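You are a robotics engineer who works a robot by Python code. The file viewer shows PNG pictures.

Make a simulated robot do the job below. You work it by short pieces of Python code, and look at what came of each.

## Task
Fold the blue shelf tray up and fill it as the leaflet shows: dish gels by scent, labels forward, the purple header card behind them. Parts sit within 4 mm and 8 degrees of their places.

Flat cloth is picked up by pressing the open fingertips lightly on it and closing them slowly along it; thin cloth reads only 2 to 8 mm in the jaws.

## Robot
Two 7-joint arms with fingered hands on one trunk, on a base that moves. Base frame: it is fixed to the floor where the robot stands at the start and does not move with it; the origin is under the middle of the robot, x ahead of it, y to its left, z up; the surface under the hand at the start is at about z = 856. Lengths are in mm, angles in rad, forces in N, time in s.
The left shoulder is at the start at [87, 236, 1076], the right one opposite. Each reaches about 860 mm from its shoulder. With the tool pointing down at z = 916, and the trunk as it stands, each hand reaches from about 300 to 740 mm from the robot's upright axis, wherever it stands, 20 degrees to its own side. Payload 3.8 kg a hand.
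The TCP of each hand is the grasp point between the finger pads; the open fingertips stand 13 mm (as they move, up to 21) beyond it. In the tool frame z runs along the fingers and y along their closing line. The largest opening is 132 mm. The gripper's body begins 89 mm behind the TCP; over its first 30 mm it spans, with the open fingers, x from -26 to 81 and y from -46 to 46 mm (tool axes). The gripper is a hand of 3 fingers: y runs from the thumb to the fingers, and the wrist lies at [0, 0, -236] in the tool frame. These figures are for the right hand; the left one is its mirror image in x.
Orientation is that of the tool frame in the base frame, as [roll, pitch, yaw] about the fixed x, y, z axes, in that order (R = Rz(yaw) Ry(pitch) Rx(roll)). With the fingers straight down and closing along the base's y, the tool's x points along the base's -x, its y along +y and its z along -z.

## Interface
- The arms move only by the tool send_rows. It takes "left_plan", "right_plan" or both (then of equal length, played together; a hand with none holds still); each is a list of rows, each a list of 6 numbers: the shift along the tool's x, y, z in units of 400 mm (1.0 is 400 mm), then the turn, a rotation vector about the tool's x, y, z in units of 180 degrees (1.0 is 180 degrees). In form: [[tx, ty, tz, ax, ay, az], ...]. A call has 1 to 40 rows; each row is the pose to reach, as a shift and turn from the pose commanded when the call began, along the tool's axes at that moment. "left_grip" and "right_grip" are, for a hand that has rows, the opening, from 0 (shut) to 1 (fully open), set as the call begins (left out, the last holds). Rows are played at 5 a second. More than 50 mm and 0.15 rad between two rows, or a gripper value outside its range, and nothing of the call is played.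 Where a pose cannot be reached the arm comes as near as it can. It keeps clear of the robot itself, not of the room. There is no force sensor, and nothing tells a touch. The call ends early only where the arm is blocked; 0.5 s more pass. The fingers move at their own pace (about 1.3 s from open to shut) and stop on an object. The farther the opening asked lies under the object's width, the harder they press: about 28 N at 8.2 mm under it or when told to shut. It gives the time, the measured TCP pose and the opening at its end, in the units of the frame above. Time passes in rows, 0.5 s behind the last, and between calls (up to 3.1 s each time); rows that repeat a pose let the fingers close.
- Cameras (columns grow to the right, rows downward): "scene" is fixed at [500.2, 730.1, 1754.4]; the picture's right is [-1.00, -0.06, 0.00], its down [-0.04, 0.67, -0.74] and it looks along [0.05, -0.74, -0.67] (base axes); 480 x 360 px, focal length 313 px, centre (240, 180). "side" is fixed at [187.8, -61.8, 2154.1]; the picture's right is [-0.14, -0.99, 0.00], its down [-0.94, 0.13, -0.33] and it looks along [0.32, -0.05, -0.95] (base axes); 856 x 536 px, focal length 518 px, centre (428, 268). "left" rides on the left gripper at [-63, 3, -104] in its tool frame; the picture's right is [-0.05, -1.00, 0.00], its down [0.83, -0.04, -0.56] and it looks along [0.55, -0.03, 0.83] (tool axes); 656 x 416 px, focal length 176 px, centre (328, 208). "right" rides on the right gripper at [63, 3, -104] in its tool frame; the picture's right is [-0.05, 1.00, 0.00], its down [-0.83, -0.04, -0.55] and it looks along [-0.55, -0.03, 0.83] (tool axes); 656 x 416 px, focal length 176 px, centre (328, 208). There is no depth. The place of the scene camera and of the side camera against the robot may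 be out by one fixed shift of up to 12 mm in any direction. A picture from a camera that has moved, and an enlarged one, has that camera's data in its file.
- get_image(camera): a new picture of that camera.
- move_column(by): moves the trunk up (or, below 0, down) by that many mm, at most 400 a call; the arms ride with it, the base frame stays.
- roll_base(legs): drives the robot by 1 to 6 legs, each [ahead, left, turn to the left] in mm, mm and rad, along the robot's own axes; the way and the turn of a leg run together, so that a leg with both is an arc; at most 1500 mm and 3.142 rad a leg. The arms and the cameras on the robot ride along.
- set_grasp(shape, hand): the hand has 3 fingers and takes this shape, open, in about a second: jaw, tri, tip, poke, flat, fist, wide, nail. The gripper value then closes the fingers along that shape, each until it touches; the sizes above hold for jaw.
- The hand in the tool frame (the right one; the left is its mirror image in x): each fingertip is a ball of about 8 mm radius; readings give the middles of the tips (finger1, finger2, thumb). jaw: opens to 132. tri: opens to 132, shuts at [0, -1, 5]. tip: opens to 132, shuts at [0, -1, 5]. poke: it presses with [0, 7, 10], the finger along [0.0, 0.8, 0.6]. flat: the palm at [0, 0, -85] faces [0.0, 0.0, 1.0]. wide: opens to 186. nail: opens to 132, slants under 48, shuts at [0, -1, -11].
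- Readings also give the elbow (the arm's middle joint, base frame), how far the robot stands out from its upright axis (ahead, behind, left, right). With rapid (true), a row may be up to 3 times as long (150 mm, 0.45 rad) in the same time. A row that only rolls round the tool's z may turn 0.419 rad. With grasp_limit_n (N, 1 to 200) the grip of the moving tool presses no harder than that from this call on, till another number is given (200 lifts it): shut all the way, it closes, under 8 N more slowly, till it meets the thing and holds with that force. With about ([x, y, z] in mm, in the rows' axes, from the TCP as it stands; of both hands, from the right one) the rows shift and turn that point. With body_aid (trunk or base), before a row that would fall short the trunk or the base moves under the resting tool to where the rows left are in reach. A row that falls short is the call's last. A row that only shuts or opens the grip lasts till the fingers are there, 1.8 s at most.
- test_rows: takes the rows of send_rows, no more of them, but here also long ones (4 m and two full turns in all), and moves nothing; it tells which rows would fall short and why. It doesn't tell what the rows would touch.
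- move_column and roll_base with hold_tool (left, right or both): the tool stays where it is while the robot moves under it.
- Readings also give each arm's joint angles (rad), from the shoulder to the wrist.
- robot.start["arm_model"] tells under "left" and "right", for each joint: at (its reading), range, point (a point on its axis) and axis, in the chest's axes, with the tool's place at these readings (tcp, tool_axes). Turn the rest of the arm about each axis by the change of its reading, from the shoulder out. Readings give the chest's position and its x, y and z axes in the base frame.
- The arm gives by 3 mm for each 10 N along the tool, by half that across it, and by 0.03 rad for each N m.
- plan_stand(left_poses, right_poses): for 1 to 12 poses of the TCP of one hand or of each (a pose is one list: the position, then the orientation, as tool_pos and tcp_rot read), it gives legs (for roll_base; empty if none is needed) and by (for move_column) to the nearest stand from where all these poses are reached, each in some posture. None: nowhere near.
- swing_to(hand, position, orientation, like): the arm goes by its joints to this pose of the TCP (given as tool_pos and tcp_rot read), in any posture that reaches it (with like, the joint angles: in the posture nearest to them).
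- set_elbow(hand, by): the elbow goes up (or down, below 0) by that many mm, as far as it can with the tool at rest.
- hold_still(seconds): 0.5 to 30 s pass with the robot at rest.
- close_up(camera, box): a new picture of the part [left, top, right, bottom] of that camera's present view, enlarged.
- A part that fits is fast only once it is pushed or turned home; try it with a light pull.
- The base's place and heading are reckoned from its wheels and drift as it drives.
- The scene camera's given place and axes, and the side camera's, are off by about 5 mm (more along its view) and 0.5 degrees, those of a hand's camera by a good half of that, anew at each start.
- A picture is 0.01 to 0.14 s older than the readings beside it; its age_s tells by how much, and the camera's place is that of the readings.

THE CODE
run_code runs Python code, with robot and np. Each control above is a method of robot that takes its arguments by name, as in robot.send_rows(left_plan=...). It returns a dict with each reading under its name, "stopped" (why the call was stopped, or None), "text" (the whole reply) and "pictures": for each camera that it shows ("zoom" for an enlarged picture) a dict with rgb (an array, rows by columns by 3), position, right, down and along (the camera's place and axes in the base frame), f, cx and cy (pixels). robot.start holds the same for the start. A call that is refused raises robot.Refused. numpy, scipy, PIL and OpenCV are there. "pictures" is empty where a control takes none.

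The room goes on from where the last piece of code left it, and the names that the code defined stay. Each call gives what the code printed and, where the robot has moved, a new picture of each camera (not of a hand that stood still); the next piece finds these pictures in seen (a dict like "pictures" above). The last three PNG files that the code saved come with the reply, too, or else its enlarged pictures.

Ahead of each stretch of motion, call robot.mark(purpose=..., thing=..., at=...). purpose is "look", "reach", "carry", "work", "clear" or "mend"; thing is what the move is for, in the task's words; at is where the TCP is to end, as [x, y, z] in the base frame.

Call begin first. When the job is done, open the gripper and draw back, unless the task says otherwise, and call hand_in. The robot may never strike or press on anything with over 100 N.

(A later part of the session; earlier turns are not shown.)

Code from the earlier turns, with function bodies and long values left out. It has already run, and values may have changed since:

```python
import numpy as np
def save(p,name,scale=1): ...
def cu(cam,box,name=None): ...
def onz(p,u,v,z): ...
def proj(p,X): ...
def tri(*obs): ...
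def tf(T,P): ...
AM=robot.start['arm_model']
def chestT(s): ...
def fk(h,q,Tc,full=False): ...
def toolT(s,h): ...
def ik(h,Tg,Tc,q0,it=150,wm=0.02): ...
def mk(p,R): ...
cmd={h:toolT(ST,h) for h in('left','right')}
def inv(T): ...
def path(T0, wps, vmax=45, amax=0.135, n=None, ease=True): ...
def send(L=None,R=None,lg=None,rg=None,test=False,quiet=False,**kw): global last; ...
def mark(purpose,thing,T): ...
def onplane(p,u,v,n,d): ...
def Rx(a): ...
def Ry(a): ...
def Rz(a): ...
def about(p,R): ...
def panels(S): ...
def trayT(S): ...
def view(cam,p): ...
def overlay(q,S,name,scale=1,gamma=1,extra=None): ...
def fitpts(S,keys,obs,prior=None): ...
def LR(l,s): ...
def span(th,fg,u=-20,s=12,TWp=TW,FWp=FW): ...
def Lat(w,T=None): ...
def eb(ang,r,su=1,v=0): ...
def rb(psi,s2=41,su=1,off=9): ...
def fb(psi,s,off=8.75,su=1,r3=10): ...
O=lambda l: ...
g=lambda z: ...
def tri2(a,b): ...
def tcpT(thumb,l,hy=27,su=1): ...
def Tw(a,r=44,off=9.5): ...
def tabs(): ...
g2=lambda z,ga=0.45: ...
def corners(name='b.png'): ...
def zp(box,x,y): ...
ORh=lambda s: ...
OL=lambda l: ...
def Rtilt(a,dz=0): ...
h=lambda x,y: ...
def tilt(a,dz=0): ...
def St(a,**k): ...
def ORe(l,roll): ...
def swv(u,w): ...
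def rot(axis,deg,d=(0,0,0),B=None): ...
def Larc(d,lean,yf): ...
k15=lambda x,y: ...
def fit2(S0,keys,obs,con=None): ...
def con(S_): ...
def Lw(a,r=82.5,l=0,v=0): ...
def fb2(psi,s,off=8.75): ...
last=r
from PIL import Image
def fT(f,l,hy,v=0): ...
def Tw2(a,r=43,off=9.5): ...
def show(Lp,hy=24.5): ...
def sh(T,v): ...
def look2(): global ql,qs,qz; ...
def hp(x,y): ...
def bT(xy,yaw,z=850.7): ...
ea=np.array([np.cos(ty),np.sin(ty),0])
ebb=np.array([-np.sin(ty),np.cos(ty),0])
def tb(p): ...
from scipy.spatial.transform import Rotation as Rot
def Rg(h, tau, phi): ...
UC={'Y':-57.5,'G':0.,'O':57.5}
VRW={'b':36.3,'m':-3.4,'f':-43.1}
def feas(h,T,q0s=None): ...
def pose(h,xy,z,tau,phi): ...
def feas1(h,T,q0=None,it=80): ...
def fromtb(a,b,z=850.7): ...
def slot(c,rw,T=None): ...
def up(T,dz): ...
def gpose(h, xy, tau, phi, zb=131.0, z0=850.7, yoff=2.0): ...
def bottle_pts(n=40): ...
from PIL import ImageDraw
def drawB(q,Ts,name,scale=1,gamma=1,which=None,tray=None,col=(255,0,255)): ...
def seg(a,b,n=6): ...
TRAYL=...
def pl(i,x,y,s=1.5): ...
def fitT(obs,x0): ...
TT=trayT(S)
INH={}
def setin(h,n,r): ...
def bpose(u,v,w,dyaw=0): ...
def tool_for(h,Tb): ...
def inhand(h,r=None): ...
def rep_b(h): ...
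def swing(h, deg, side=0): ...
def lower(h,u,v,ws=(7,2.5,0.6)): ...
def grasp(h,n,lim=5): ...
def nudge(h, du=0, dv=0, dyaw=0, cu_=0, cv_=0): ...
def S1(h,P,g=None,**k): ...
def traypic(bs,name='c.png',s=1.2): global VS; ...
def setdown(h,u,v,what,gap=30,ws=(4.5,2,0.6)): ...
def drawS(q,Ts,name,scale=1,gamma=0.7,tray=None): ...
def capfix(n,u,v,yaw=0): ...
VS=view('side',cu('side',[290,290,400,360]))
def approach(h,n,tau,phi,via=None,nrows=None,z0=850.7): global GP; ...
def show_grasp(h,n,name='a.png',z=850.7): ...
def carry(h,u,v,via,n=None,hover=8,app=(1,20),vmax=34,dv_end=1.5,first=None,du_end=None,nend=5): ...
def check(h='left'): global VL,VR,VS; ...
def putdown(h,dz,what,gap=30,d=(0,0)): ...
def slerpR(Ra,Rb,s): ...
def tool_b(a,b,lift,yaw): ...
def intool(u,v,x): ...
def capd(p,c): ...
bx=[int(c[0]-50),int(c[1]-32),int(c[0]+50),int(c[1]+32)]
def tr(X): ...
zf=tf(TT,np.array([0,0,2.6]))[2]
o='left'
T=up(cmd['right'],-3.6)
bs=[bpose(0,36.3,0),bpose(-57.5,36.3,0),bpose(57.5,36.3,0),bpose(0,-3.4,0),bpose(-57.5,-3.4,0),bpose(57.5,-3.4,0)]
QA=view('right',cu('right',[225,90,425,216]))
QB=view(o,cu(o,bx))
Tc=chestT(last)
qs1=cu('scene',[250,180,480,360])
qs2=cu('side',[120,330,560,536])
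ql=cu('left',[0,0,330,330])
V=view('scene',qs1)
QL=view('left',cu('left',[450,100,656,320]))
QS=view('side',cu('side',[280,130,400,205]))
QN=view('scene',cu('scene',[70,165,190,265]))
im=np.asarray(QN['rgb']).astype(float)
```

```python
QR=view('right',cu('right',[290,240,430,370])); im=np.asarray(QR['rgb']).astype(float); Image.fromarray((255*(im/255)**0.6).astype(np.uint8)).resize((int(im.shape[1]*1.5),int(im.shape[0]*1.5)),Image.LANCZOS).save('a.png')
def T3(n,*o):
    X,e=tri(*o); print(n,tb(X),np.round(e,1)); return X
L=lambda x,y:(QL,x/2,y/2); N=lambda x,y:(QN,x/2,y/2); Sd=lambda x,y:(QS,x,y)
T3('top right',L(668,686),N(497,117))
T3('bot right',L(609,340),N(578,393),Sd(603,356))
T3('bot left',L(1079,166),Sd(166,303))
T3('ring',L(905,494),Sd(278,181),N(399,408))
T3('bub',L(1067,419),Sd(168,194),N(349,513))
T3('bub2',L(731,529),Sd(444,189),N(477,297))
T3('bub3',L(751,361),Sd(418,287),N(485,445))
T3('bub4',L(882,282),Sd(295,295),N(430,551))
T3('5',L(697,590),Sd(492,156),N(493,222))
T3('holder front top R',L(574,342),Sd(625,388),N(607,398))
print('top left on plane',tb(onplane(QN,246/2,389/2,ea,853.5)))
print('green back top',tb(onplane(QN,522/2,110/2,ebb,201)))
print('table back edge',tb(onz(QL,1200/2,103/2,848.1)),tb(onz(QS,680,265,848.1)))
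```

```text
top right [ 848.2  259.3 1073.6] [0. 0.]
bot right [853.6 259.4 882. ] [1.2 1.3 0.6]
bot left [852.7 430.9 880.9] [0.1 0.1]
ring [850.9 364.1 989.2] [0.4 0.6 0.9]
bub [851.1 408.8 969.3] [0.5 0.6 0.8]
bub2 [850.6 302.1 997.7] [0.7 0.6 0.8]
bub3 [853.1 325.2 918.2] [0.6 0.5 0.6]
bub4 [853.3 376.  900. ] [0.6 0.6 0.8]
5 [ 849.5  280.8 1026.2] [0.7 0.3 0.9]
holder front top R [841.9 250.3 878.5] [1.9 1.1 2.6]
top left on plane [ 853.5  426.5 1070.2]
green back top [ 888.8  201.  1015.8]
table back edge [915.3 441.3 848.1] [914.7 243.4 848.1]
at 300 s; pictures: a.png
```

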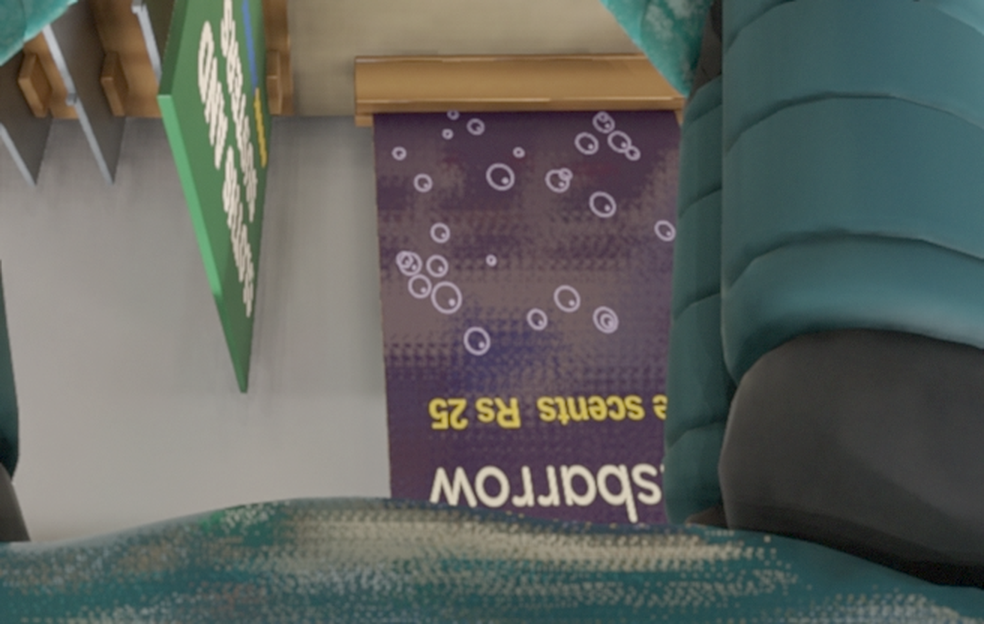

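```python
Rr=lambda x,y:(QR,x/1.5,y/1.5)
T3('green back top',Rr(243,391),N(522,110)); T3('green front top',Rr(165,97),L(191,537))
eu=-ebb; ez=np.array([0,0,1.])
Rc=np.c_[eu,ea,ez]@Rot.from_euler('x',1.55,degrees=True).as_matrix()
HC=221.
top=fromtb(849.5,345.2,1073.3)
TCARD=mk(top-Rc[:,2]*HC,Rc)   # origin: middle of the bottom edge
print(tb(TCARD[:3,3]))
def card_grip(t=20,g=7,inn=50,dn=22):
    t,g=np.radians([t,g])
    z=np.array([-np.cos(t)*np.cos(g),np.cos(t)*np.sin(g),-np.sin(t)]); y=np.array([np.sin(g),np.cos(g),0]); R=np.c_[np.cross(y,z),y,z]
    p=np.array([86-inn,0,HC-dn])-R@np.array([0,-0.5,4.7])
    return mk(p,R)
CG=card_grip()
Tpick=TCARD@CG
Tplace=TT@mk(np.array([0,60.,2.6]),np.eye(3))@CG
print(tb(Tpick[:3,3]),tb(tf(Tpick,np.array([0,0,-236.]))),tb(tf(Tplace,np.array([0,0,-236.]))))
def baseT(a0,b0,hd): 
    p=fromtb(a0,b0,0); return mk(p,Rz(hd))
Tc0=Tc.copy()
seeds=[np.array(last['right_joint angles']),np.array([1.5,0.8,-1.0,1.0,0.5,1.0,0]),np.array([1.5,0.8,-1.0,1.0,-0.5,-1.0,0]),np.array([1.5,0.8,-1.0,1.0,2,-1.0,-2]),np.array([1.5,0.8,-1.0,1.0,-2,1.0,2])]
def sols(T,Tch):
    out=[]
    for s in seeds:
        q,pe,re,m=ik('right',T,Tch,s,120)
        if pe<1 and re<0.5 and not any(np.abs(q-o[0]).max()<0.5 for o in out): out.append((q,m))
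    return out
for a0,b0,hd in [(50,200,0),(60,220,0),(50,180,10),(55,200,10),(50,160,15),(45,160,20)]:
    Tch=baseT(a0,b0,hd)@Tc0
    sh=tf(Tch,np.array(AM['right']['point'][1]))
    print((a0,b0,hd),'shoulder',tb(sh),'dist',np.linalg.norm(sh-tf(Tpick,np.array([0,0,-236.]))).round(0),np.linalg.norm(sh-tf(up(Tpick,35),np.array([0,0,-236.]))).round(0))
    for nm,T in(('pick',Tpick),('place',Tplace)):
        print('   ',nm,[(q.round(2).tolist(),round(float(m),2)) for q,m in sols(T,Tch)])
```

```text
green back top [ 898.5  190.7 1004.5] [0.3 0.3]
green front top [ 615.2  190.6 1005.3] [0. 0.]
[855.5 345.2 852.4]
[ 850.   304.8 1052.9] [ 820.8   84.6 1132.9] [ 490.9  -23.1 1134.6]
(50, 200, 0) shoulder [ 195.3    1.2 1095.4] dist 632.0 635.0
    pick []
    place [([0.75, 1.32, 0.16, 2.29, 1.88, -0.86, 1.35], 0.22)]
(60, 220, 0) shoulder [ 205.3   21.2 1095.4] dist 620.0 623.0
    pick [([1.83, 0.69, -0.26, 0.47, 1.74, -1.33, 0.38], 0.44)]
    place [([2.62, 2.01, -2.1, 2.36, 2.64, -0.43, 0.6], 0.15), ([0.65, 1.27, 0.3, 2.31, 1.91, -0.94, 1.33], 0.2), ([0.57, 2.38, -0.28, 2.31, 0.85, 0.57, 2.58], 0.18)]
(50, 180, 10) shoulder [ 227.6    9.5 1095.4] dist 599.0 602.0
    pick [([1.62, 0.89, -0.21, 0.77, 1.76, -1.26, 0.56], 0.74), ([2.33, 1.03, -2.49, 0.78, 0.72, 1.04, 3.0], 0.0)]
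    place [([2.52, 2.2, -1.97, 2.45, 2.35, -0.43, 0.91], 0.06), ([-0.01, 1.55, 0.75, 2.37, 2.07, -0.58, 1.25], 0.14), ([0.92, 2.41, -0.65, 2.42, 0.88, 0.47, 2.56], 0.09)]
(55, 200, 10) shoulder [ 232.6   29.5 1095.4] dist 592.0 595.0
    pick [([1.56, 0.93, -0.18, 0.84, 1.77, -1.27, 0.58], 0.73), ([2.34, 1.11, -2.42, 0.85, 0.63, 1.01, 3.0], 0.0)]
    place [([2.55, 2.29, -1.98, 2.45, 2.37, -0.51, 0.87], 0.06), ([-0.08, 1.47, 0.85, 2.38, 2.11, -0.65, 1.2], 0.13), ([1.03, 2.44, -0.8, 2.43, 0.78, 0.53, 2.61], 0.08)]
(50, 160, 15) shoulder [ 241.8    5.6 1095.4] dist 586.0 589.0
    pick [([1.5, 0.98, -0.16, 0.9, 1.76, -1.23, 0.64], 0.78), ([2.36, 1.18, -2.43, 0.91, 0.62, 0.94, 3.0], 0.0)]
    place [([2.5, 2.31, -1.93, 2.5, 2.21, -0.44, 1.06], 0.01), ([-0.42, 1.55, 1.09, 2.41, 2.09, -0.47, 1.24], 0.1), ([1.15, 2.43, -0.87, 2.48, -2.34, -0.4, -0.51], 0.03), ([1.1, 2.45, -0.84, 2.48, 0.87, 0.42, 2.57], 0.03)]
(45, 160, 20) shoulder [ 249.5   22.9 1095.4] dist 576.0 579.0
    pick [([1.37, 1.08, -0.06, 0.98, 1.78, -1.23, 0.67], 0.78), ([2.4, 1.33, -2.44, 0.99, 0.54, 0.91, 3.0], 0.0), ([2.37, 1.35, -2.37, 1.0, -2.66, -0.9, -0.11], 0.2)]
    place [([-0.5, 1.4, 1.19, 2.44, 2.08, -0.55, 1.24], 0.07), ([1.36, 2.53, -1.13, 2.51, -2.5, -0.42, -0.4], 0.0), ([1.32, 2.54, -1.1, 2.51, 0.7, 0.44, 2.69], 0.0)]
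at 300 s; pictures: none, as the robot has not moved
```

```python
A0,B0,HD=48,218,8
Tch=baseT(A0,B0,HD)@Tc0
Rmid=(TCARD@card_grip(t=22,g=28))[:3,:3]
MID=mk(fromtb(640,235,1085),Rmid)
R0=cmd['right']
w1=mk(R0[:3,3]+np.array([0,0,28.])+ea*25,slerpR(R0[:3,:3],Rmid,0.18))
PR=path(R0,[w1,MID],vmax=40); print(len(PR))
qq=np.array(last['right_joint angles'])
for T in PR:
    f=feas1('right',T,q0=qq); qq=f[0] if f else qq
    print(tb(T[:3,3]),'wrist',tb(tf(T,np.array([0,0,-236.]))),'cam',tb(tf(T,np.array([81,0,-100.]))),None if f is None else (f[0].round(2),round(f[1],2)))
for s in (0.25,0.5,0.75,1):
    Tq=baseT(A0*s,B0*s,HD*s)@Tc0
    qq,pe,re,m=ik('right',MID,Tq,qq,150); ql_,pe2,re2,m2=ik('left',cmd['left'],Tq,np.array(last['left_joint angles']),150)
    print(s,qq.round(2),round(pe,1),round(m,2),'elbow',tb(fk('right',qq,Tq,True)[1][3]),'| L',ql_.round(2),round(pe2,1),round(m2,2),tb(fk('left',ql_,Tq,True)[1][3]))
for nm,T in(('pick',Tpick),('lift',up(Tpick,36)),('over',up(Tplace,120)),('place',Tplace)):
    qq,pe,re,m=ik('right',T,Tch,qq,200); print(nm,qq.round(2),round(pe,1),round(m,2),'elbow',tb(fk('right',qq,Tch,True)[1][3]))
send(None,PR,test=True);
```

```text
19
[ 502.1  236.1 1033.2] wrist [ 466.9  226.1 1266.4] cam [ 407.1  232.1 1119.9] (array([ 2.49,  0.46, -1.51,  1.1 ,  1.9 , -1.59, -0.12]), np.float64(0.42))
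[ 509.8  236.1 1043.4] wrist [ 484.   211.1 1276.7] cam [ 418.7  234.2 1134.3] (array([ 2.47,  0.49, -1.46,  1.08,  1.92, -1.57, -0.05]), np.float64(0.43))
[ 517.5  236.1 1051.9] wrist [ 499.6  195.5 1283.7] cam [ 430.7  235.5 1146.9] (array([ 2.44,  0.53, -1.41,  1.08,  1.92, -1.56,  0.02]), np.float64(0.45))
[ 525.3  236.1 1056.8] wrist [ 513.6  179.2 1285.5] cam [ 443.1  236.1 1155.7] (array([ 2.4 ,  0.56, -1.35,  1.09,  1.91, -1.53,  0.11]), np.float64(0.48))
[ 533.1  236.1 1060.3] wrist [ 526.   162.8 1284.6] cam [ 455.6  235.9 1163.1] (array([ 2.35,  0.6 , -1.29,  1.11,  1.89, -1.5 ,  0.2 ]), np.float64(0.51))
[ 541.   236.  1063.7] wrist [ 536.5  146.4 1282. ] cam [ 468.3  235.  1169.9] (array([ 2.3 ,  0.63, -1.22,  1.14,  1.86, -1.47,  0.3 ]), np.float64(0.54))
[ 548.8  236.  1066.8] wrist [ 545.3  130.3 1277.8] cam [ 481.1  233.4 1176.3] (array([ 2.25,  0.66, -1.15,  1.17,  1.83, -1.43,  0.4 ]), np.float64(0.58))
[ 556.6  235.9 1069.7] wrist [ 552.1  114.9 1272.3] cam [ 493.9  231.1 1182. ] (array([ 2.2 ,  0.69, -1.09,  1.21,  1.8 , -1.39,  0.5 ]), np.float64(0.62))
[ 564.5  235.9 1072.4] wrist [ 557.2  100.3 1265.4] cam [ 506.5  228.1 1187. ] (array([ 2.14,  0.72, -1.02,  1.25,  1.76, -1.34,  0.61]), np.float64(0.67))
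[ 572.4  235.8 1074.9] wrist [ 560.5   86.8 1257.5] cam [ 518.9  224.5 1191.4] (array([ 2.09,  0.74, -0.97,  1.3 ,  1.72, -1.29,  0.72]), np.float64(0.72))
[ 580.3  235.8 1077.1] wrist [ 562.    74.6 1248.5] cam [ 531.1  220.4 1195. ] (array([ 2.04,  0.76, -0.92,  1.35,  1.67, -1.23,  0.83]), np.float64(0.77))
[ 588.3  235.7 1079. ] wrist [ 562.    64.  1238.8] cam [ 543.   215.7 1197.8] (array([ 1.99,  0.78, -0.88,  1.39,  1.62, -1.17,  0.95]), np.float64(0.83))
[ 596.2  235.6 1080.7] wrist [ 560.5   55.1 1228.5] cam [ 554.4  210.7 1199.8] (array([ 1.94,  0.8 , -0.85,  1.44,  1.56, -1.11,  1.08]), np.float64(0.89))
[ 604.2  235.5 1082.1] wrist [ 557.8   48.1 1217.8] cam [ 565.4  205.3 1201. ] (array([ 1.9 ,  0.81, -0.82,  1.49,  1.49, -1.05,  1.22]), np.float64(0.96))
[ 612.2  235.4 1083.2] wrist [ 553.9   43.1 1206.9] cam [ 575.9  199.7 1201.4] (array([ 1.86,  0.82, -0.8 ,  1.53,  1.41, -0.99,  1.38]), np.float64(0.98))
[ 620.2  235.3 1084.1] wrist [ 549.1   40.1 1196. ] cam [ 585.8  194.  1201. ] (array([ 1.82,  0.82, -0.79,  1.57,  1.31, -0.94,  1.54]), np.float64(0.94))
[ 628.3  235.2 1084.7] wrist [ 543.6   39.2 1185.4] cam [ 595.2  188.2 1199.8] (array([ 1.77,  0.81, -0.75,  1.61,  1.19, -0.93,  1.71]), np.float64(0.91))
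[ 636.4  235.1 1085. ] wrist [ 537.7   40.5 1175.1] cam [ 603.9  182.5 1197.9] (array([ 1.7 ,  0.75, -0.66,  1.63,  1.03, -0.96,  1.85]), np.float64(0.88))
[ 640.  235. 1085.] wrist [ 534.9   41.8 1170.6] cam [ 607.7  179.9 1196.7] (array([ 1.64,  0.68, -0.55,  1.64,  0.94, -1.02,  1.87]), np.float64(0.87))
0.25 [ 1.48  0.77 -0.37  1.84  0.97 -1.14  1.84] 0.0 0.67 elbow [ 475.  -181.1  980.1] | L [ 2.06  1.35 -1.43  1.28 -0.68  1.45  0.26] 0.0 0.56 [ 161.   587.6 1158.5]
0.5 [ 1.34  0.94 -0.23  2.    1.07 -1.16  1.85] 0.0 0.51 elbow [ 479.8 -176.8  973.9] | L [ 1.99  1.3  -1.27  1.46 -0.77  1.37  0.44] 0.0 0.64 [ 167.1  643.8 1146.2]
0.75 [ 1.14  1.12 -0.05  2.12  1.22 -1.12  1.84] 0.0 0.39 elbow [ 472.8 -179.6  979.1] | L [ 1.95  1.21 -1.16  1.59 -0.86  1.31  0.62] 0.0 0.7 [ 182.8  694.2 1134.3]
1 [ 0.82  1.32  0.23  2.19  1.41 -1.    1.79] 0.0 0.32 elbow [ 447.  -187.2  999.1] | L [ 1.94  1.11 -1.09  1.69 -0.95  1.25  0.79] 0.0 0.75 [ 205.7  738.3 1124.5]
pick [ 1.63  0.87 -0.13  0.72  1.71 -1.34  0.51] 0.0 0.66 elbow [ 545.    18.5 1038.2]
lift [ 1.72  0.89 -0.16  0.67  1.71 -1.37  0.53] 0.0 0.63 elbow [ 547.5   23.2 1064.3]
over [ 0.86  1.32  0.6   2.19  1.99 -1.27  1.59] 0.0 0.33 elbow [ 447.1 -190.3 1010.4]
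place [ 0.22  1.34  0.68  2.34  2.02 -0.86  1.24] 0.0 0.17 elbow [ 358.9 -254.3  997.9]
every row is in reach
right fingertips at the last pose, as now bent (base frame): [[703.0, 38.0, 1095.0], [696.0, 32.0, 1073.0], [665.0, 66.0, 1084.0]]
at 300 s; pictures: scene, side
```

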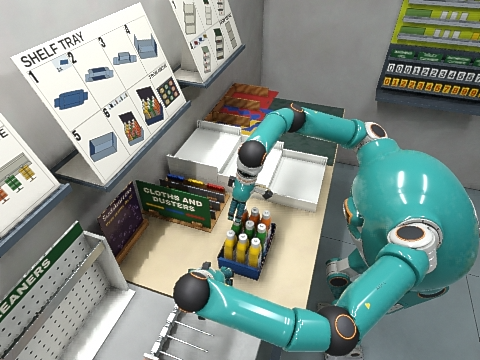

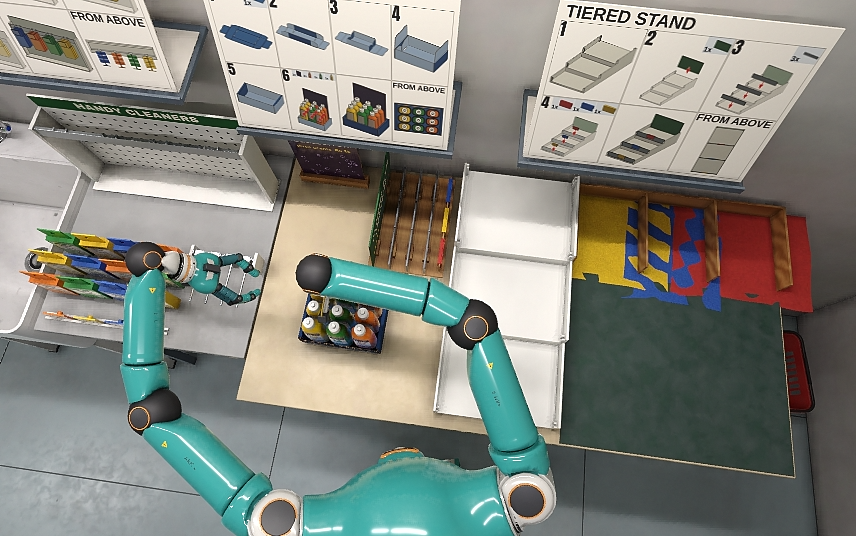

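```python
mark('reach','purple header card',Tpick)
r=send(None,PR,rg=20/186); print(tb(r['right_elbow']),r['chest position'])
traypic(['Yf','Gf','Of','Ym','Gm','Om','Yb','Gb','Ob'],'c.png',1.5)
```

```text
right tray pos [  0.7 177.6 236. ] meas-cmd [-0.  -1.5  1.7] rot err [ 0.4 -0.1 -0. ] gap 21.1 tips [[11.9, 17.8, 5.3], [-12.0, 17.9, 5.0], [0.0, -18.3, 4.3]] q [ 1.98  0.96 -1.16  1.66  1.09 -0.63  2.19]
t 304.0 stopped None chest [39.1, 0.3, 1078.1]
[ 468.6 -250.9 1124.3] [39.1, 0.3, 1078.1]
at 304 s; pictures: scene, right, side, c.png
```

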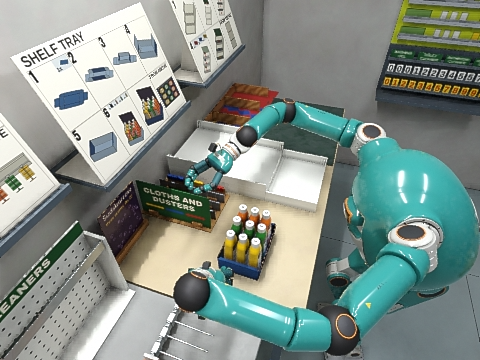

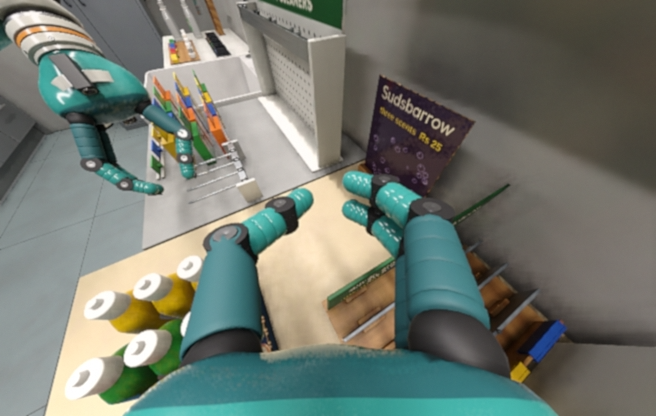

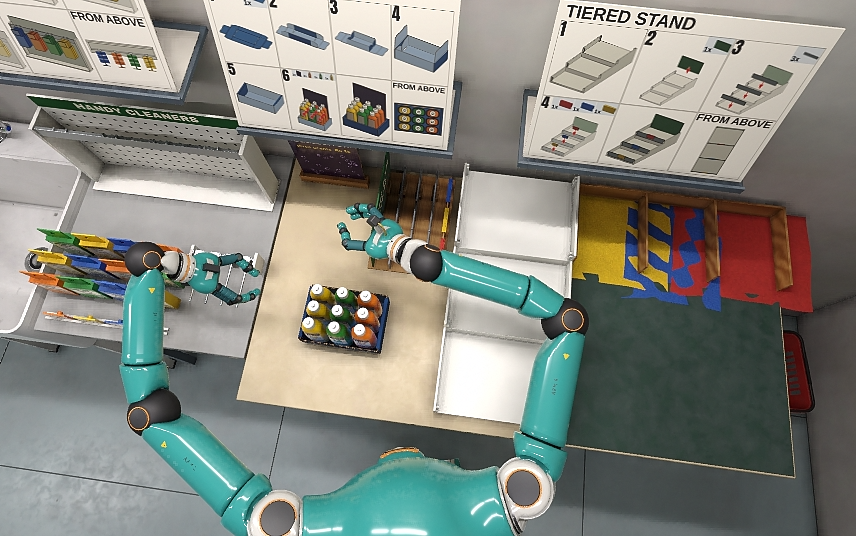

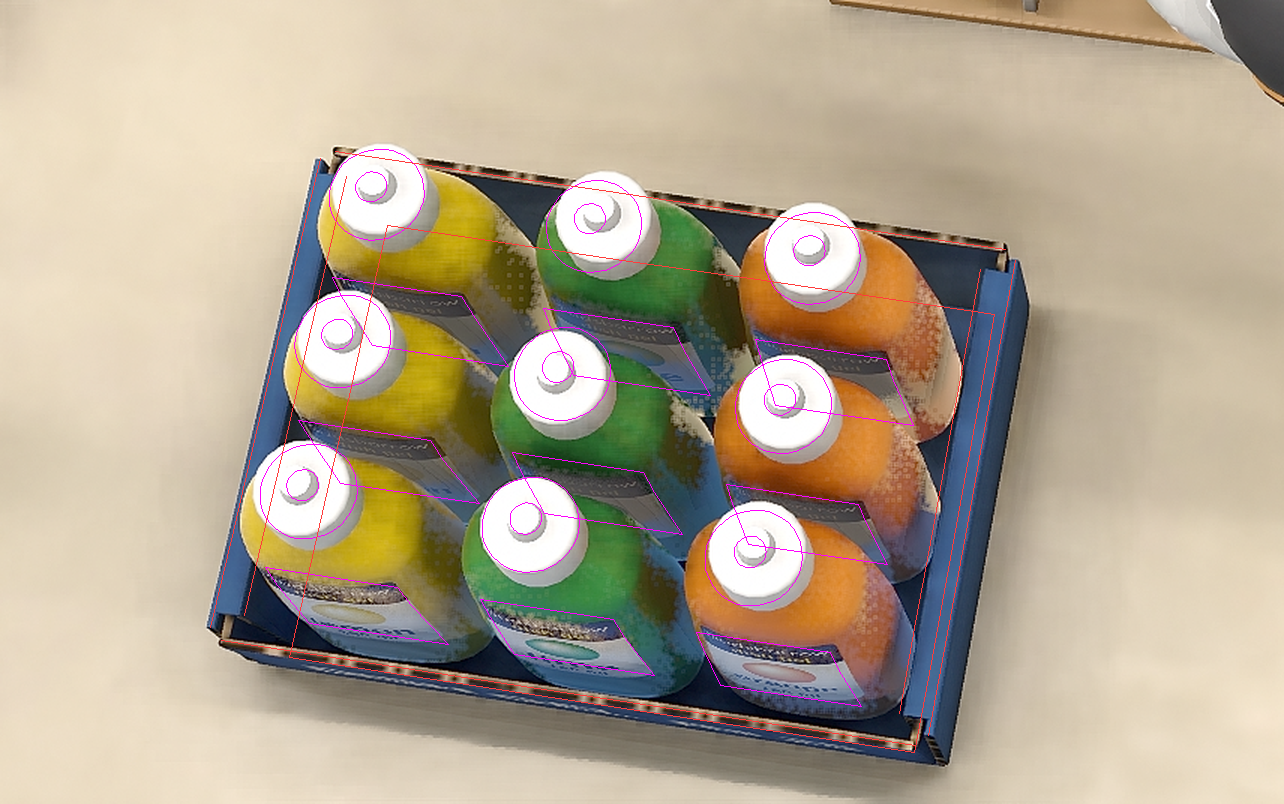

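```python
import cv2
from scipy.optimize import least_squares
from scipy.ndimage import map_coordinates
def capfit(V,u0,v0,wtop=141.6):
    # fit the cap's top rim: outer edge on the side away from the camera's foot
    im=np.asarray(V['rgb']).astype(float); g=im.min(axis=2)
    campos=tf(inv(TT),np.array(V['position'])); a0=np.arctan2(v0-campos[1],u0-campos[0])
    c=np.array([u0,v0],float)
    for it in range(3):
        E=[]
        for a in a0+np.radians(np.linspace(-80,80,41)):
            rr=np.linspace(8,17,91); P=np.array([proj(V,tf(TT,np.array([c[0]+r_*np.cos(a),c[1]+r_*np.sin(a),wtop]))) for r_ in rr])
            val=map_coordinates(g,[P[:,1]-0.5,P[:,0]-0.5],order=1); dv_=np.gradient(np.convolve(val,np.ones(5)/5,'same'))[4:-4]
            k=np.argmin(dv_)+4; E.append(c+rr[k]*np.array([np.cos(a),np.sin(a)]))
        E=np.array(E); f=least_squares(lambda x:np.hypot(*(E-x[:2]).T)-12.15,c,loss='soft_l1',f_scale=0.2); c=f.x
    return c,np.median(np.abs(f.fun))
def allcaps():
    out={}
    for cname in 'YGO':
        p=proj(view('side',robot.get_image(camera='side')['pictures']['side']),tf(TT,np.array([UC[cname],-3,142.])))
        V=view('side',cu('side',[int(p[0]-58),int(p[1]-36),int(p[0]+58),int(p[1]+36)]))
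        for rw in 'fmb':
            c,e=capfit(V,UC[cname],VRW[rw]+(1.5 if rw=='b' else 0)); out[cname+rw]=c
            print(cname+rw,(c-np.array([UC[cname],VRW[rw]])).round(1),round(e,2))
    return out
CAPS0=allcaps()
drawB(VS,[bpose(*CAPS0[k],0) for k in CAPS0],'c.png',1.5,0.7,which=(8,9),tray=TT)
```

```text
Yf [-2.8  1.1] 0.05
Ym [-0.3  1.9] 0.06
Yb [-0.4  2.1] 0.06
Gf [-1.1  0.3] 0.05
Gm [-1.6 -0.5] 0.05
Gb [1.3 3.5] 0.05
Of [0.  2.9] 0.05
Om [0.2 2. ] 0.05
Ob [-1.1  3.2] 0.05
at 304 s; pictures: c.png
```

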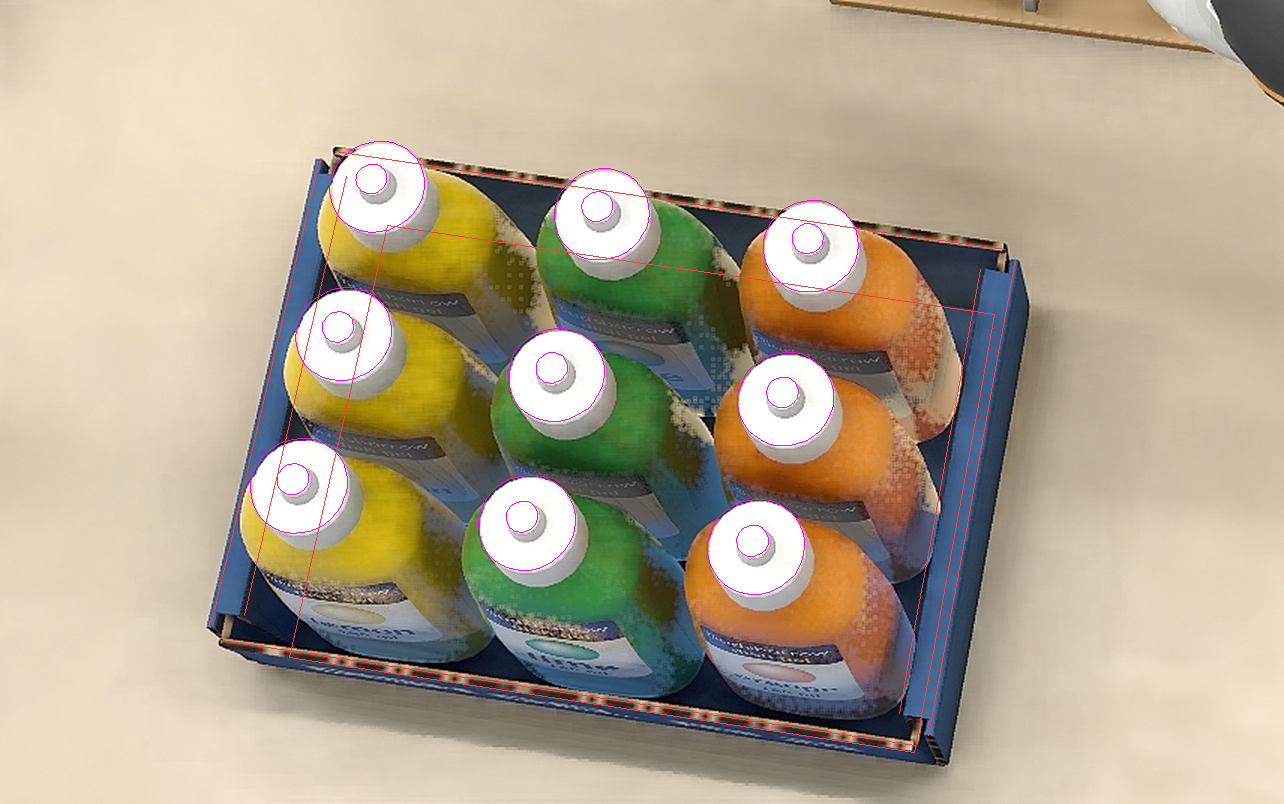

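```python
print([np.round(P,1).tolist() for P in TRAYL])
Vfull=view('side',robot.get_image(camera='side')['pictures']['side'])
tiles=[];CV={}
for nm,pt in [('bl',(-88,62,55)),('br',(88,62,55)),('fl',(-88,-62,50)),('fr',(88,-62,50))]:
    p=proj(Vfull,tf(TT,np.array(pt,float))); V=view('side',cu('side',[int(p[0]-16),int(p[1]-10),int(p[0]+16),int(p[1]+10)])); CV[nm]=V
    drawB(V,[],'t.png',0.8,0.6,tray=TT); tiles.append(np.asarray(Image.open('t.png')))
print(tiles[0].shape)
Image.fromarray(np.vstack([np.hstack(tiles[:2]),np.hstack(tiles[2:])])).save('a.png')
import os; os.remove('t.png')
```

```text
[[[-89.5, 64.0, 2.6], [-53.7, 64.0, 2.6], [-17.9, 64.0, 2.6], [17.9, 64.0, 2.6], [53.7, 64.0, 2.6], [89.5, 64.0, 2.6]], [[-89.5, -64.0, 2.6], [-53.7, -64.0, 2.6], [-17.9, -64.0, 2.6], [17.9, -64.0, 2.6], [53.7, -64.0, 2.6], [89.5, -64.0, 2.6]], [[89.5, -64.0, 2.6], [89.5, -38.4, 2.6], [89.5, -12.8, 2.6], [89.5, 12.8, 2.6], [89.5, 38.4, 2.6], [89.5, 64.0, 2.6]], [[-89.5, -64.0, 2.6], [-89.5, -38.4, 2.6], [-89.5, -12.8, 2.6], [-89.5, 12.8, 2.6], [-89.5, 38.4, 2.6], [-89.5, 64.0, 2.6]], [[90.0, -62.6, 56.5], [90.0, -37.6, 56.5], [90.0, -12.5, 56.5], [90.0, 12.5, 56.5], [90.0, 37.6, 56.5], [90.0, 62.6, 56.5]], [[-90.0, -62.6, 56.5], [-90.0, -37.6, 56.5], [-90.0, -12.5, 56.5], [-90.0, 12.5, 56.5], [-90.0, 37.6, 56.5], [-90.0, 62.6, 56.5]], [[98.8, -67.0, 55.0], [98.8, -40.2, 55.0], [98.8, -13.4, 55.0], [98.8, 13.4, 55.0], [98.8, 40.2, 55.0], [98.8, 67.0, 55.0]], [[-98.8, -67.0, 55.0], [-98.8, -40.2, 55.0], [-98.8, -13.4, 55.0], [-98.8, 13.4, 55.0], [-98.8, 40.2, 55.0], [-98.8, 67.0, 55.0]], [[-95.5, 70.0, 53.6], [-57.3, 70.0, 53.6], [-19.1, 70.0, 53.6], [19.1, 70.0, 53.6], [57.3, 70.0, 53.6], [95.5, 70.0, 53.6]], [[-95.5, -70.0, 53.6], [-57.3, -70.0, 53.6], [-19.1, -70.0, 53.6], [19.1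, -70.0, 53.6], [57.3, -70.0, 53.6], [95.5, -70.0, 53.6]]]
(428, 684, 3)
at 304 s; pictures: a.png
```

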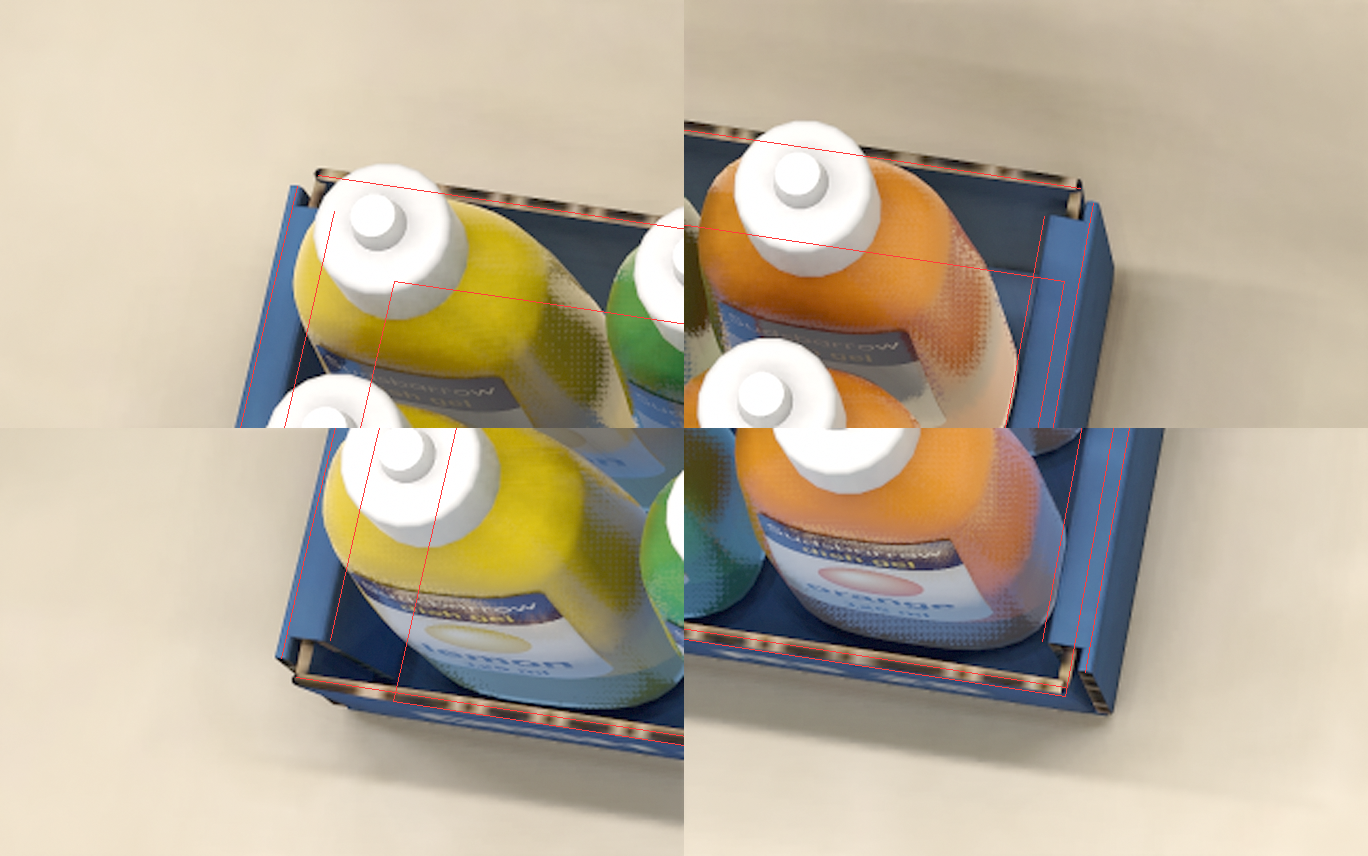

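```python
def nozzles(name='a.png'):
    Vfull=view('side',robot.get_image(camera='side')['pictures']['side']); rows=[]
    for rw in 'bmf':
        t=[]
        for c in 'YGO':
            p=proj(Vfull,tf(TT,np.array([UC[c],VRW[rw],146.]))); V=view('side',cu('side',[int(p[0]-16),int(p[1]-10),int(p[0]+16),int(p[1]+10)]))
            # rectify onto the plane of the nozzle's top: 10 px per mm
            g=np.arange(-150,150)/10+0.05; U,W=np.meshgrid(UC[c]+g,VRW[rw]-g)
            X=(TT[:3,:3]@np.stack([U.ravel(),W.ravel(),np.full(U.size,150.8)])).T+TT[:3,3]-np.array(V['position'])
            z=X@np.array(V['along']); px=V['cx']+V['f']*(X@np.array(V['right']))/z; py=V['cy']+V['f']*(X@np.array(V['down']))/z
            im=cv2.remap(np.asarray(V['rgb']).astype(np.uint8),(px-0.5).reshape(U.shape).astype('f4'),(py-0.5).reshape(U.shape).astype('f4'),cv2.INTER_CUBIC)
            im=(255*(im/255.)**3).astype(np.uint8); I=Image.fromarray(im); d=ImageDraw.Draw(I)
            d.line([150,0,150,300],fill=(255,0,255)); d.line([0,150,300,150],fill=(255,0,255)); d.ellipse([110,110,190,190],outline=(0,160,255))
            t.append(np.asarray(I))
        rows.append(np.hstack(t))
    Image.fromarray(np.vstack(rows)).save(name)
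nozzles()
```

```text
at 304 s; pictures: a.png
```

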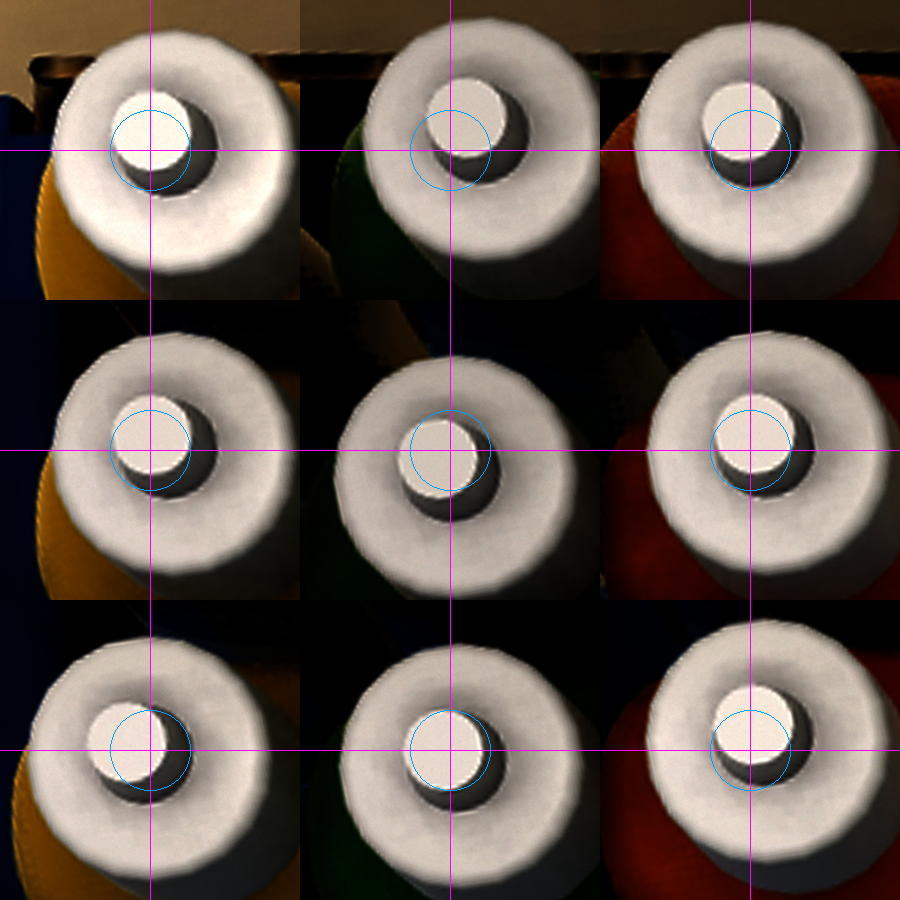

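```python
Tc=chestT(last)
pG=tf(TT,np.array([1.6,38.6,2.6]))
GP=gpose('left',pG,8,160,zb=132.0,z0=zf,yoff=2.0)
L0=cmd['left']
w1=mk(tf(TT,np.array([-120,30,195.])),slerpR(L0[:3,:3],GP[:3,:3],0.4))
w2=up(GP,50); w2[:3,3]-=TT[:3,0]*12
PL=path(L0,[w1,w2,up(GP,28)],vmax=40)+[up(GP,12),GP]
qq=np.array(last['left_joint angles'])
for T in PL:
    f=feas1('left',T,q0=qq); qq=f[0] if f else qq
    print(tf(inv(TT),T[:3,3]).round(0),None if f is None else (f[0].round(2),round(f[1],2)))
rt=send(PL,None,test=True)
if 'every row is in reach' in rt['text']:
    mark('mend','lime dish gel',GP)
    r=send(PL,None)
    QG=view('left',cu('left',[254,110,398,226])); drawB(QG,[bT(pG,-16.84,zf)],'a.png',1.5,which=(7,8,9))
    print(tf(inv(toolT(r,'left')),pG+np.array([0,0,133.])).round(1))
```

```text
[-194.   26.  162.] (array([ 2.07,  1.36, -1.47,  1.12, -0.68,  1.53,  0.22]), np.float64(0.48))
[-175.   27.  174.] (array([ 2.12,  1.39, -1.47,  1.25, -0.74,  1.46,  0.43]), np.float64(0.55))
[-156.   28.  185.] (array([ 2.14,  1.4 , -1.42,  1.35, -0.82,  1.42,  0.66]), np.float64(0.59))
[-137.   29.  192.] (array([ 2.15,  1.4 , -1.38,  1.44, -0.91,  1.4 ,  0.88]), np.float64(0.61))
[-120.   30.  195.] (array([ 2.17,  1.38, -1.36,  1.5 , -0.99,  1.39,  1.1 ]), np.float64(0.62))
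[-103.   31.  195.] (array([ 2.19,  1.35, -1.35,  1.56, -1.06,  1.39,  1.3 ]), np.float64(0.62))
[-87.  33. 195.] (array([ 2.22,  1.31, -1.36,  1.59, -1.12,  1.4 ,  1.5 ]), np.float64(0.6))
[-72.  34. 194.] (array([ 2.27,  1.26, -1.39,  1.61, -1.16,  1.42,  1.68]), np.float64(0.58))
[-56.  35. 193.] (array([ 2.31,  1.21, -1.42,  1.61, -1.19,  1.45,  1.85]), np.float64(0.56))
[-41.  37. 192.] (array([ 2.36,  1.15, -1.47,  1.6 , -1.2 ,  1.48,  2.01]), np.float64(0.53))
[-25.  38. 191.] (array([ 2.41,  1.07, -1.53,  1.58, -1.2 ,  1.5 ,  2.15]), np.float64(0.51))
[ -8.  38. 185.] (array([ 2.45,  1.01, -1.57,  1.56, -1.19,  1.51,  2.27]), np.float64(0.5))
[ -0.  38. 167.] (array([ 2.43,  1.  , -1.58,  1.59, -1.21,  1.47,  2.3 ]), np.float64(0.53))
[ -0.  38. 151.] (array([ 2.4 ,  1.  , -1.59,  1.61, -1.23,  1.44,  2.32]), np.float64(0.56))
[ -0.  38. 139.] (array([ 2.39,  1.  , -1.6 ,  1.63, -1.24,  1.42,  2.33]), np.float64(0.58))
every row is in reach
left fingertips at the last pose, as now bent (base frame): [[527.0, 71.0, 982.0], [549.0, 63.0, 986.0], [554.0, 111.0, 984.0]]
left tray pos [ -1.2  38.3 137.6] meas-cmd [-0.8  0.3 -1.5] rot err [ 0.1 -0.1  0. ] gap 28.5 tips [[-12.3, 22.9, 5.4], [12.0, 23.3, 5.2], [0.1, -23.9, 5.1]] q [ 2.09  0.96 -1.16  1.64 -1.46  1.68  2.39]
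t 307.4 stopped None chest [39.4, 0.4, 1077.6]
[0.1 2.8 2. ]
at 307 s; pictures: scene, left, side, a.png
```

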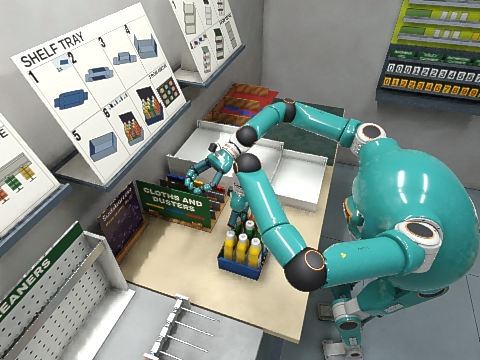

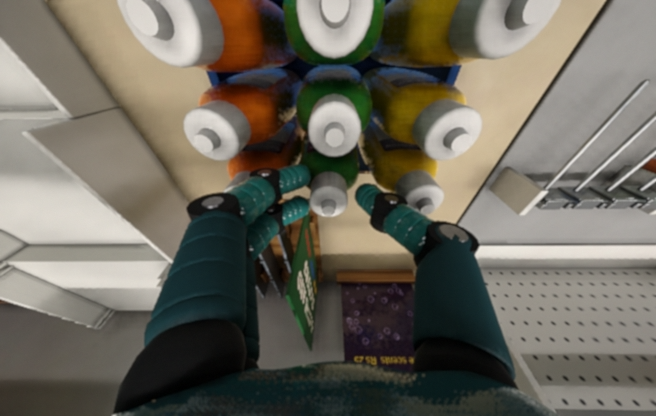

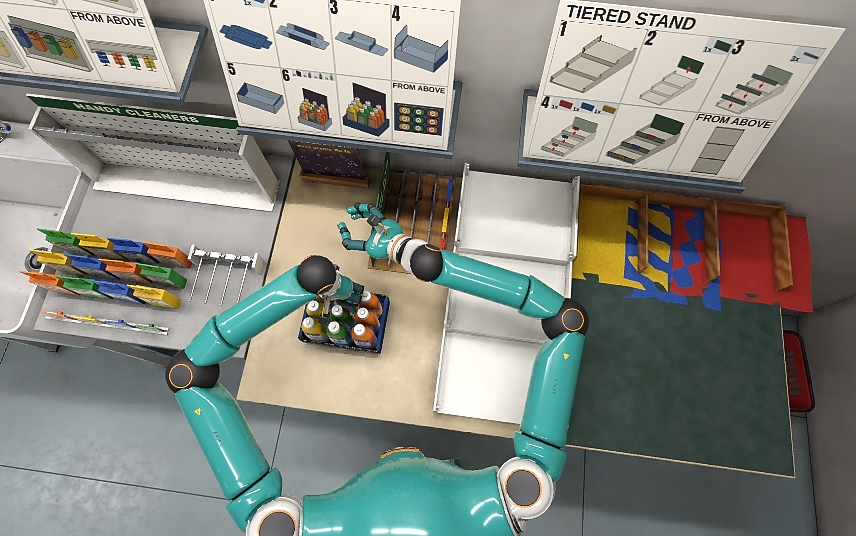

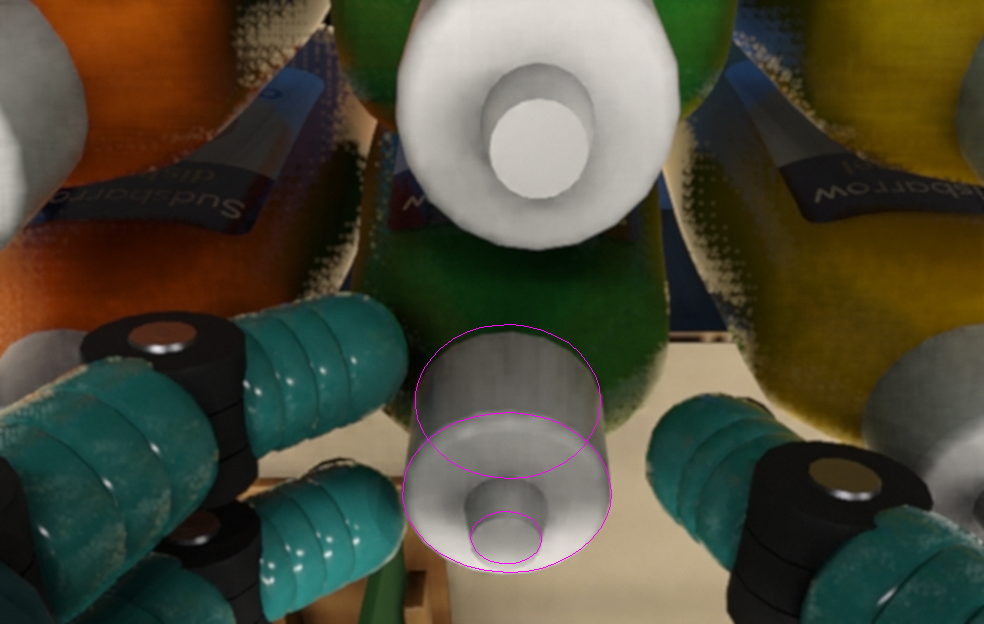

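```python
r=send([cmd['left']],None,lg=0,grasp_limit_n=5)
INH['left']=inv(toolT(r,'left'))@bT(pG,-16.84,zf)
QG=view('left',cu('left',[254,110,398,226])); drawS(QG,[inhand('left')],'a.png',1.5)
G2=cmd['left']; T=G2.copy(); T[:3,3]+=TT[:3,0]*(-1.0)+TT[:3,1]*(-1.8)
r=S1('left',[up(G2,2),up(T,2.5)]); rep_b('left')
QG=view('left',cu('left',[254,110,398,226])); drawS(QG,[inhand('left')],'b.png',1.5)
```

```text
left tray pos [ -0.7  38.5 137.8] meas-cmd [-0.3  0.4 -1.3] rot err [ 0.1 -0.2  0. ] gap 14.8 tips [[-12.0, 17.3, 7.0], [11.9, 17.2, 6.3], [-1.2, -17.5, 5.3]] q [ 2.09  0.96 -1.16  1.64 -1.46  1.68  2.39]
t 308.3 stopped None chest [39.4, 0.3, 1077.6]
left tray pos [ -1.9  36.1 140.5] meas-cmd [-0.5 -0.1 -1.1] rot err [ 0.1 -0.2  0. ] gap 15.5 tips [[-12.0, 17.3, 7.0], [12.0, 17.3, 5.4], [0.4, -17.2, 5.4]] q [ 2.1   0.96 -1.16  1.64 -1.46  1.68  2.39]
t 309.2 stopped None chest [39.4, 0.4, 1077.6]
bottle in tray [ 0.4 36.3  5.3] rot [-0.  0.  0.]
at 309 s; pictures: scene, left, side, a.png, b.png
```

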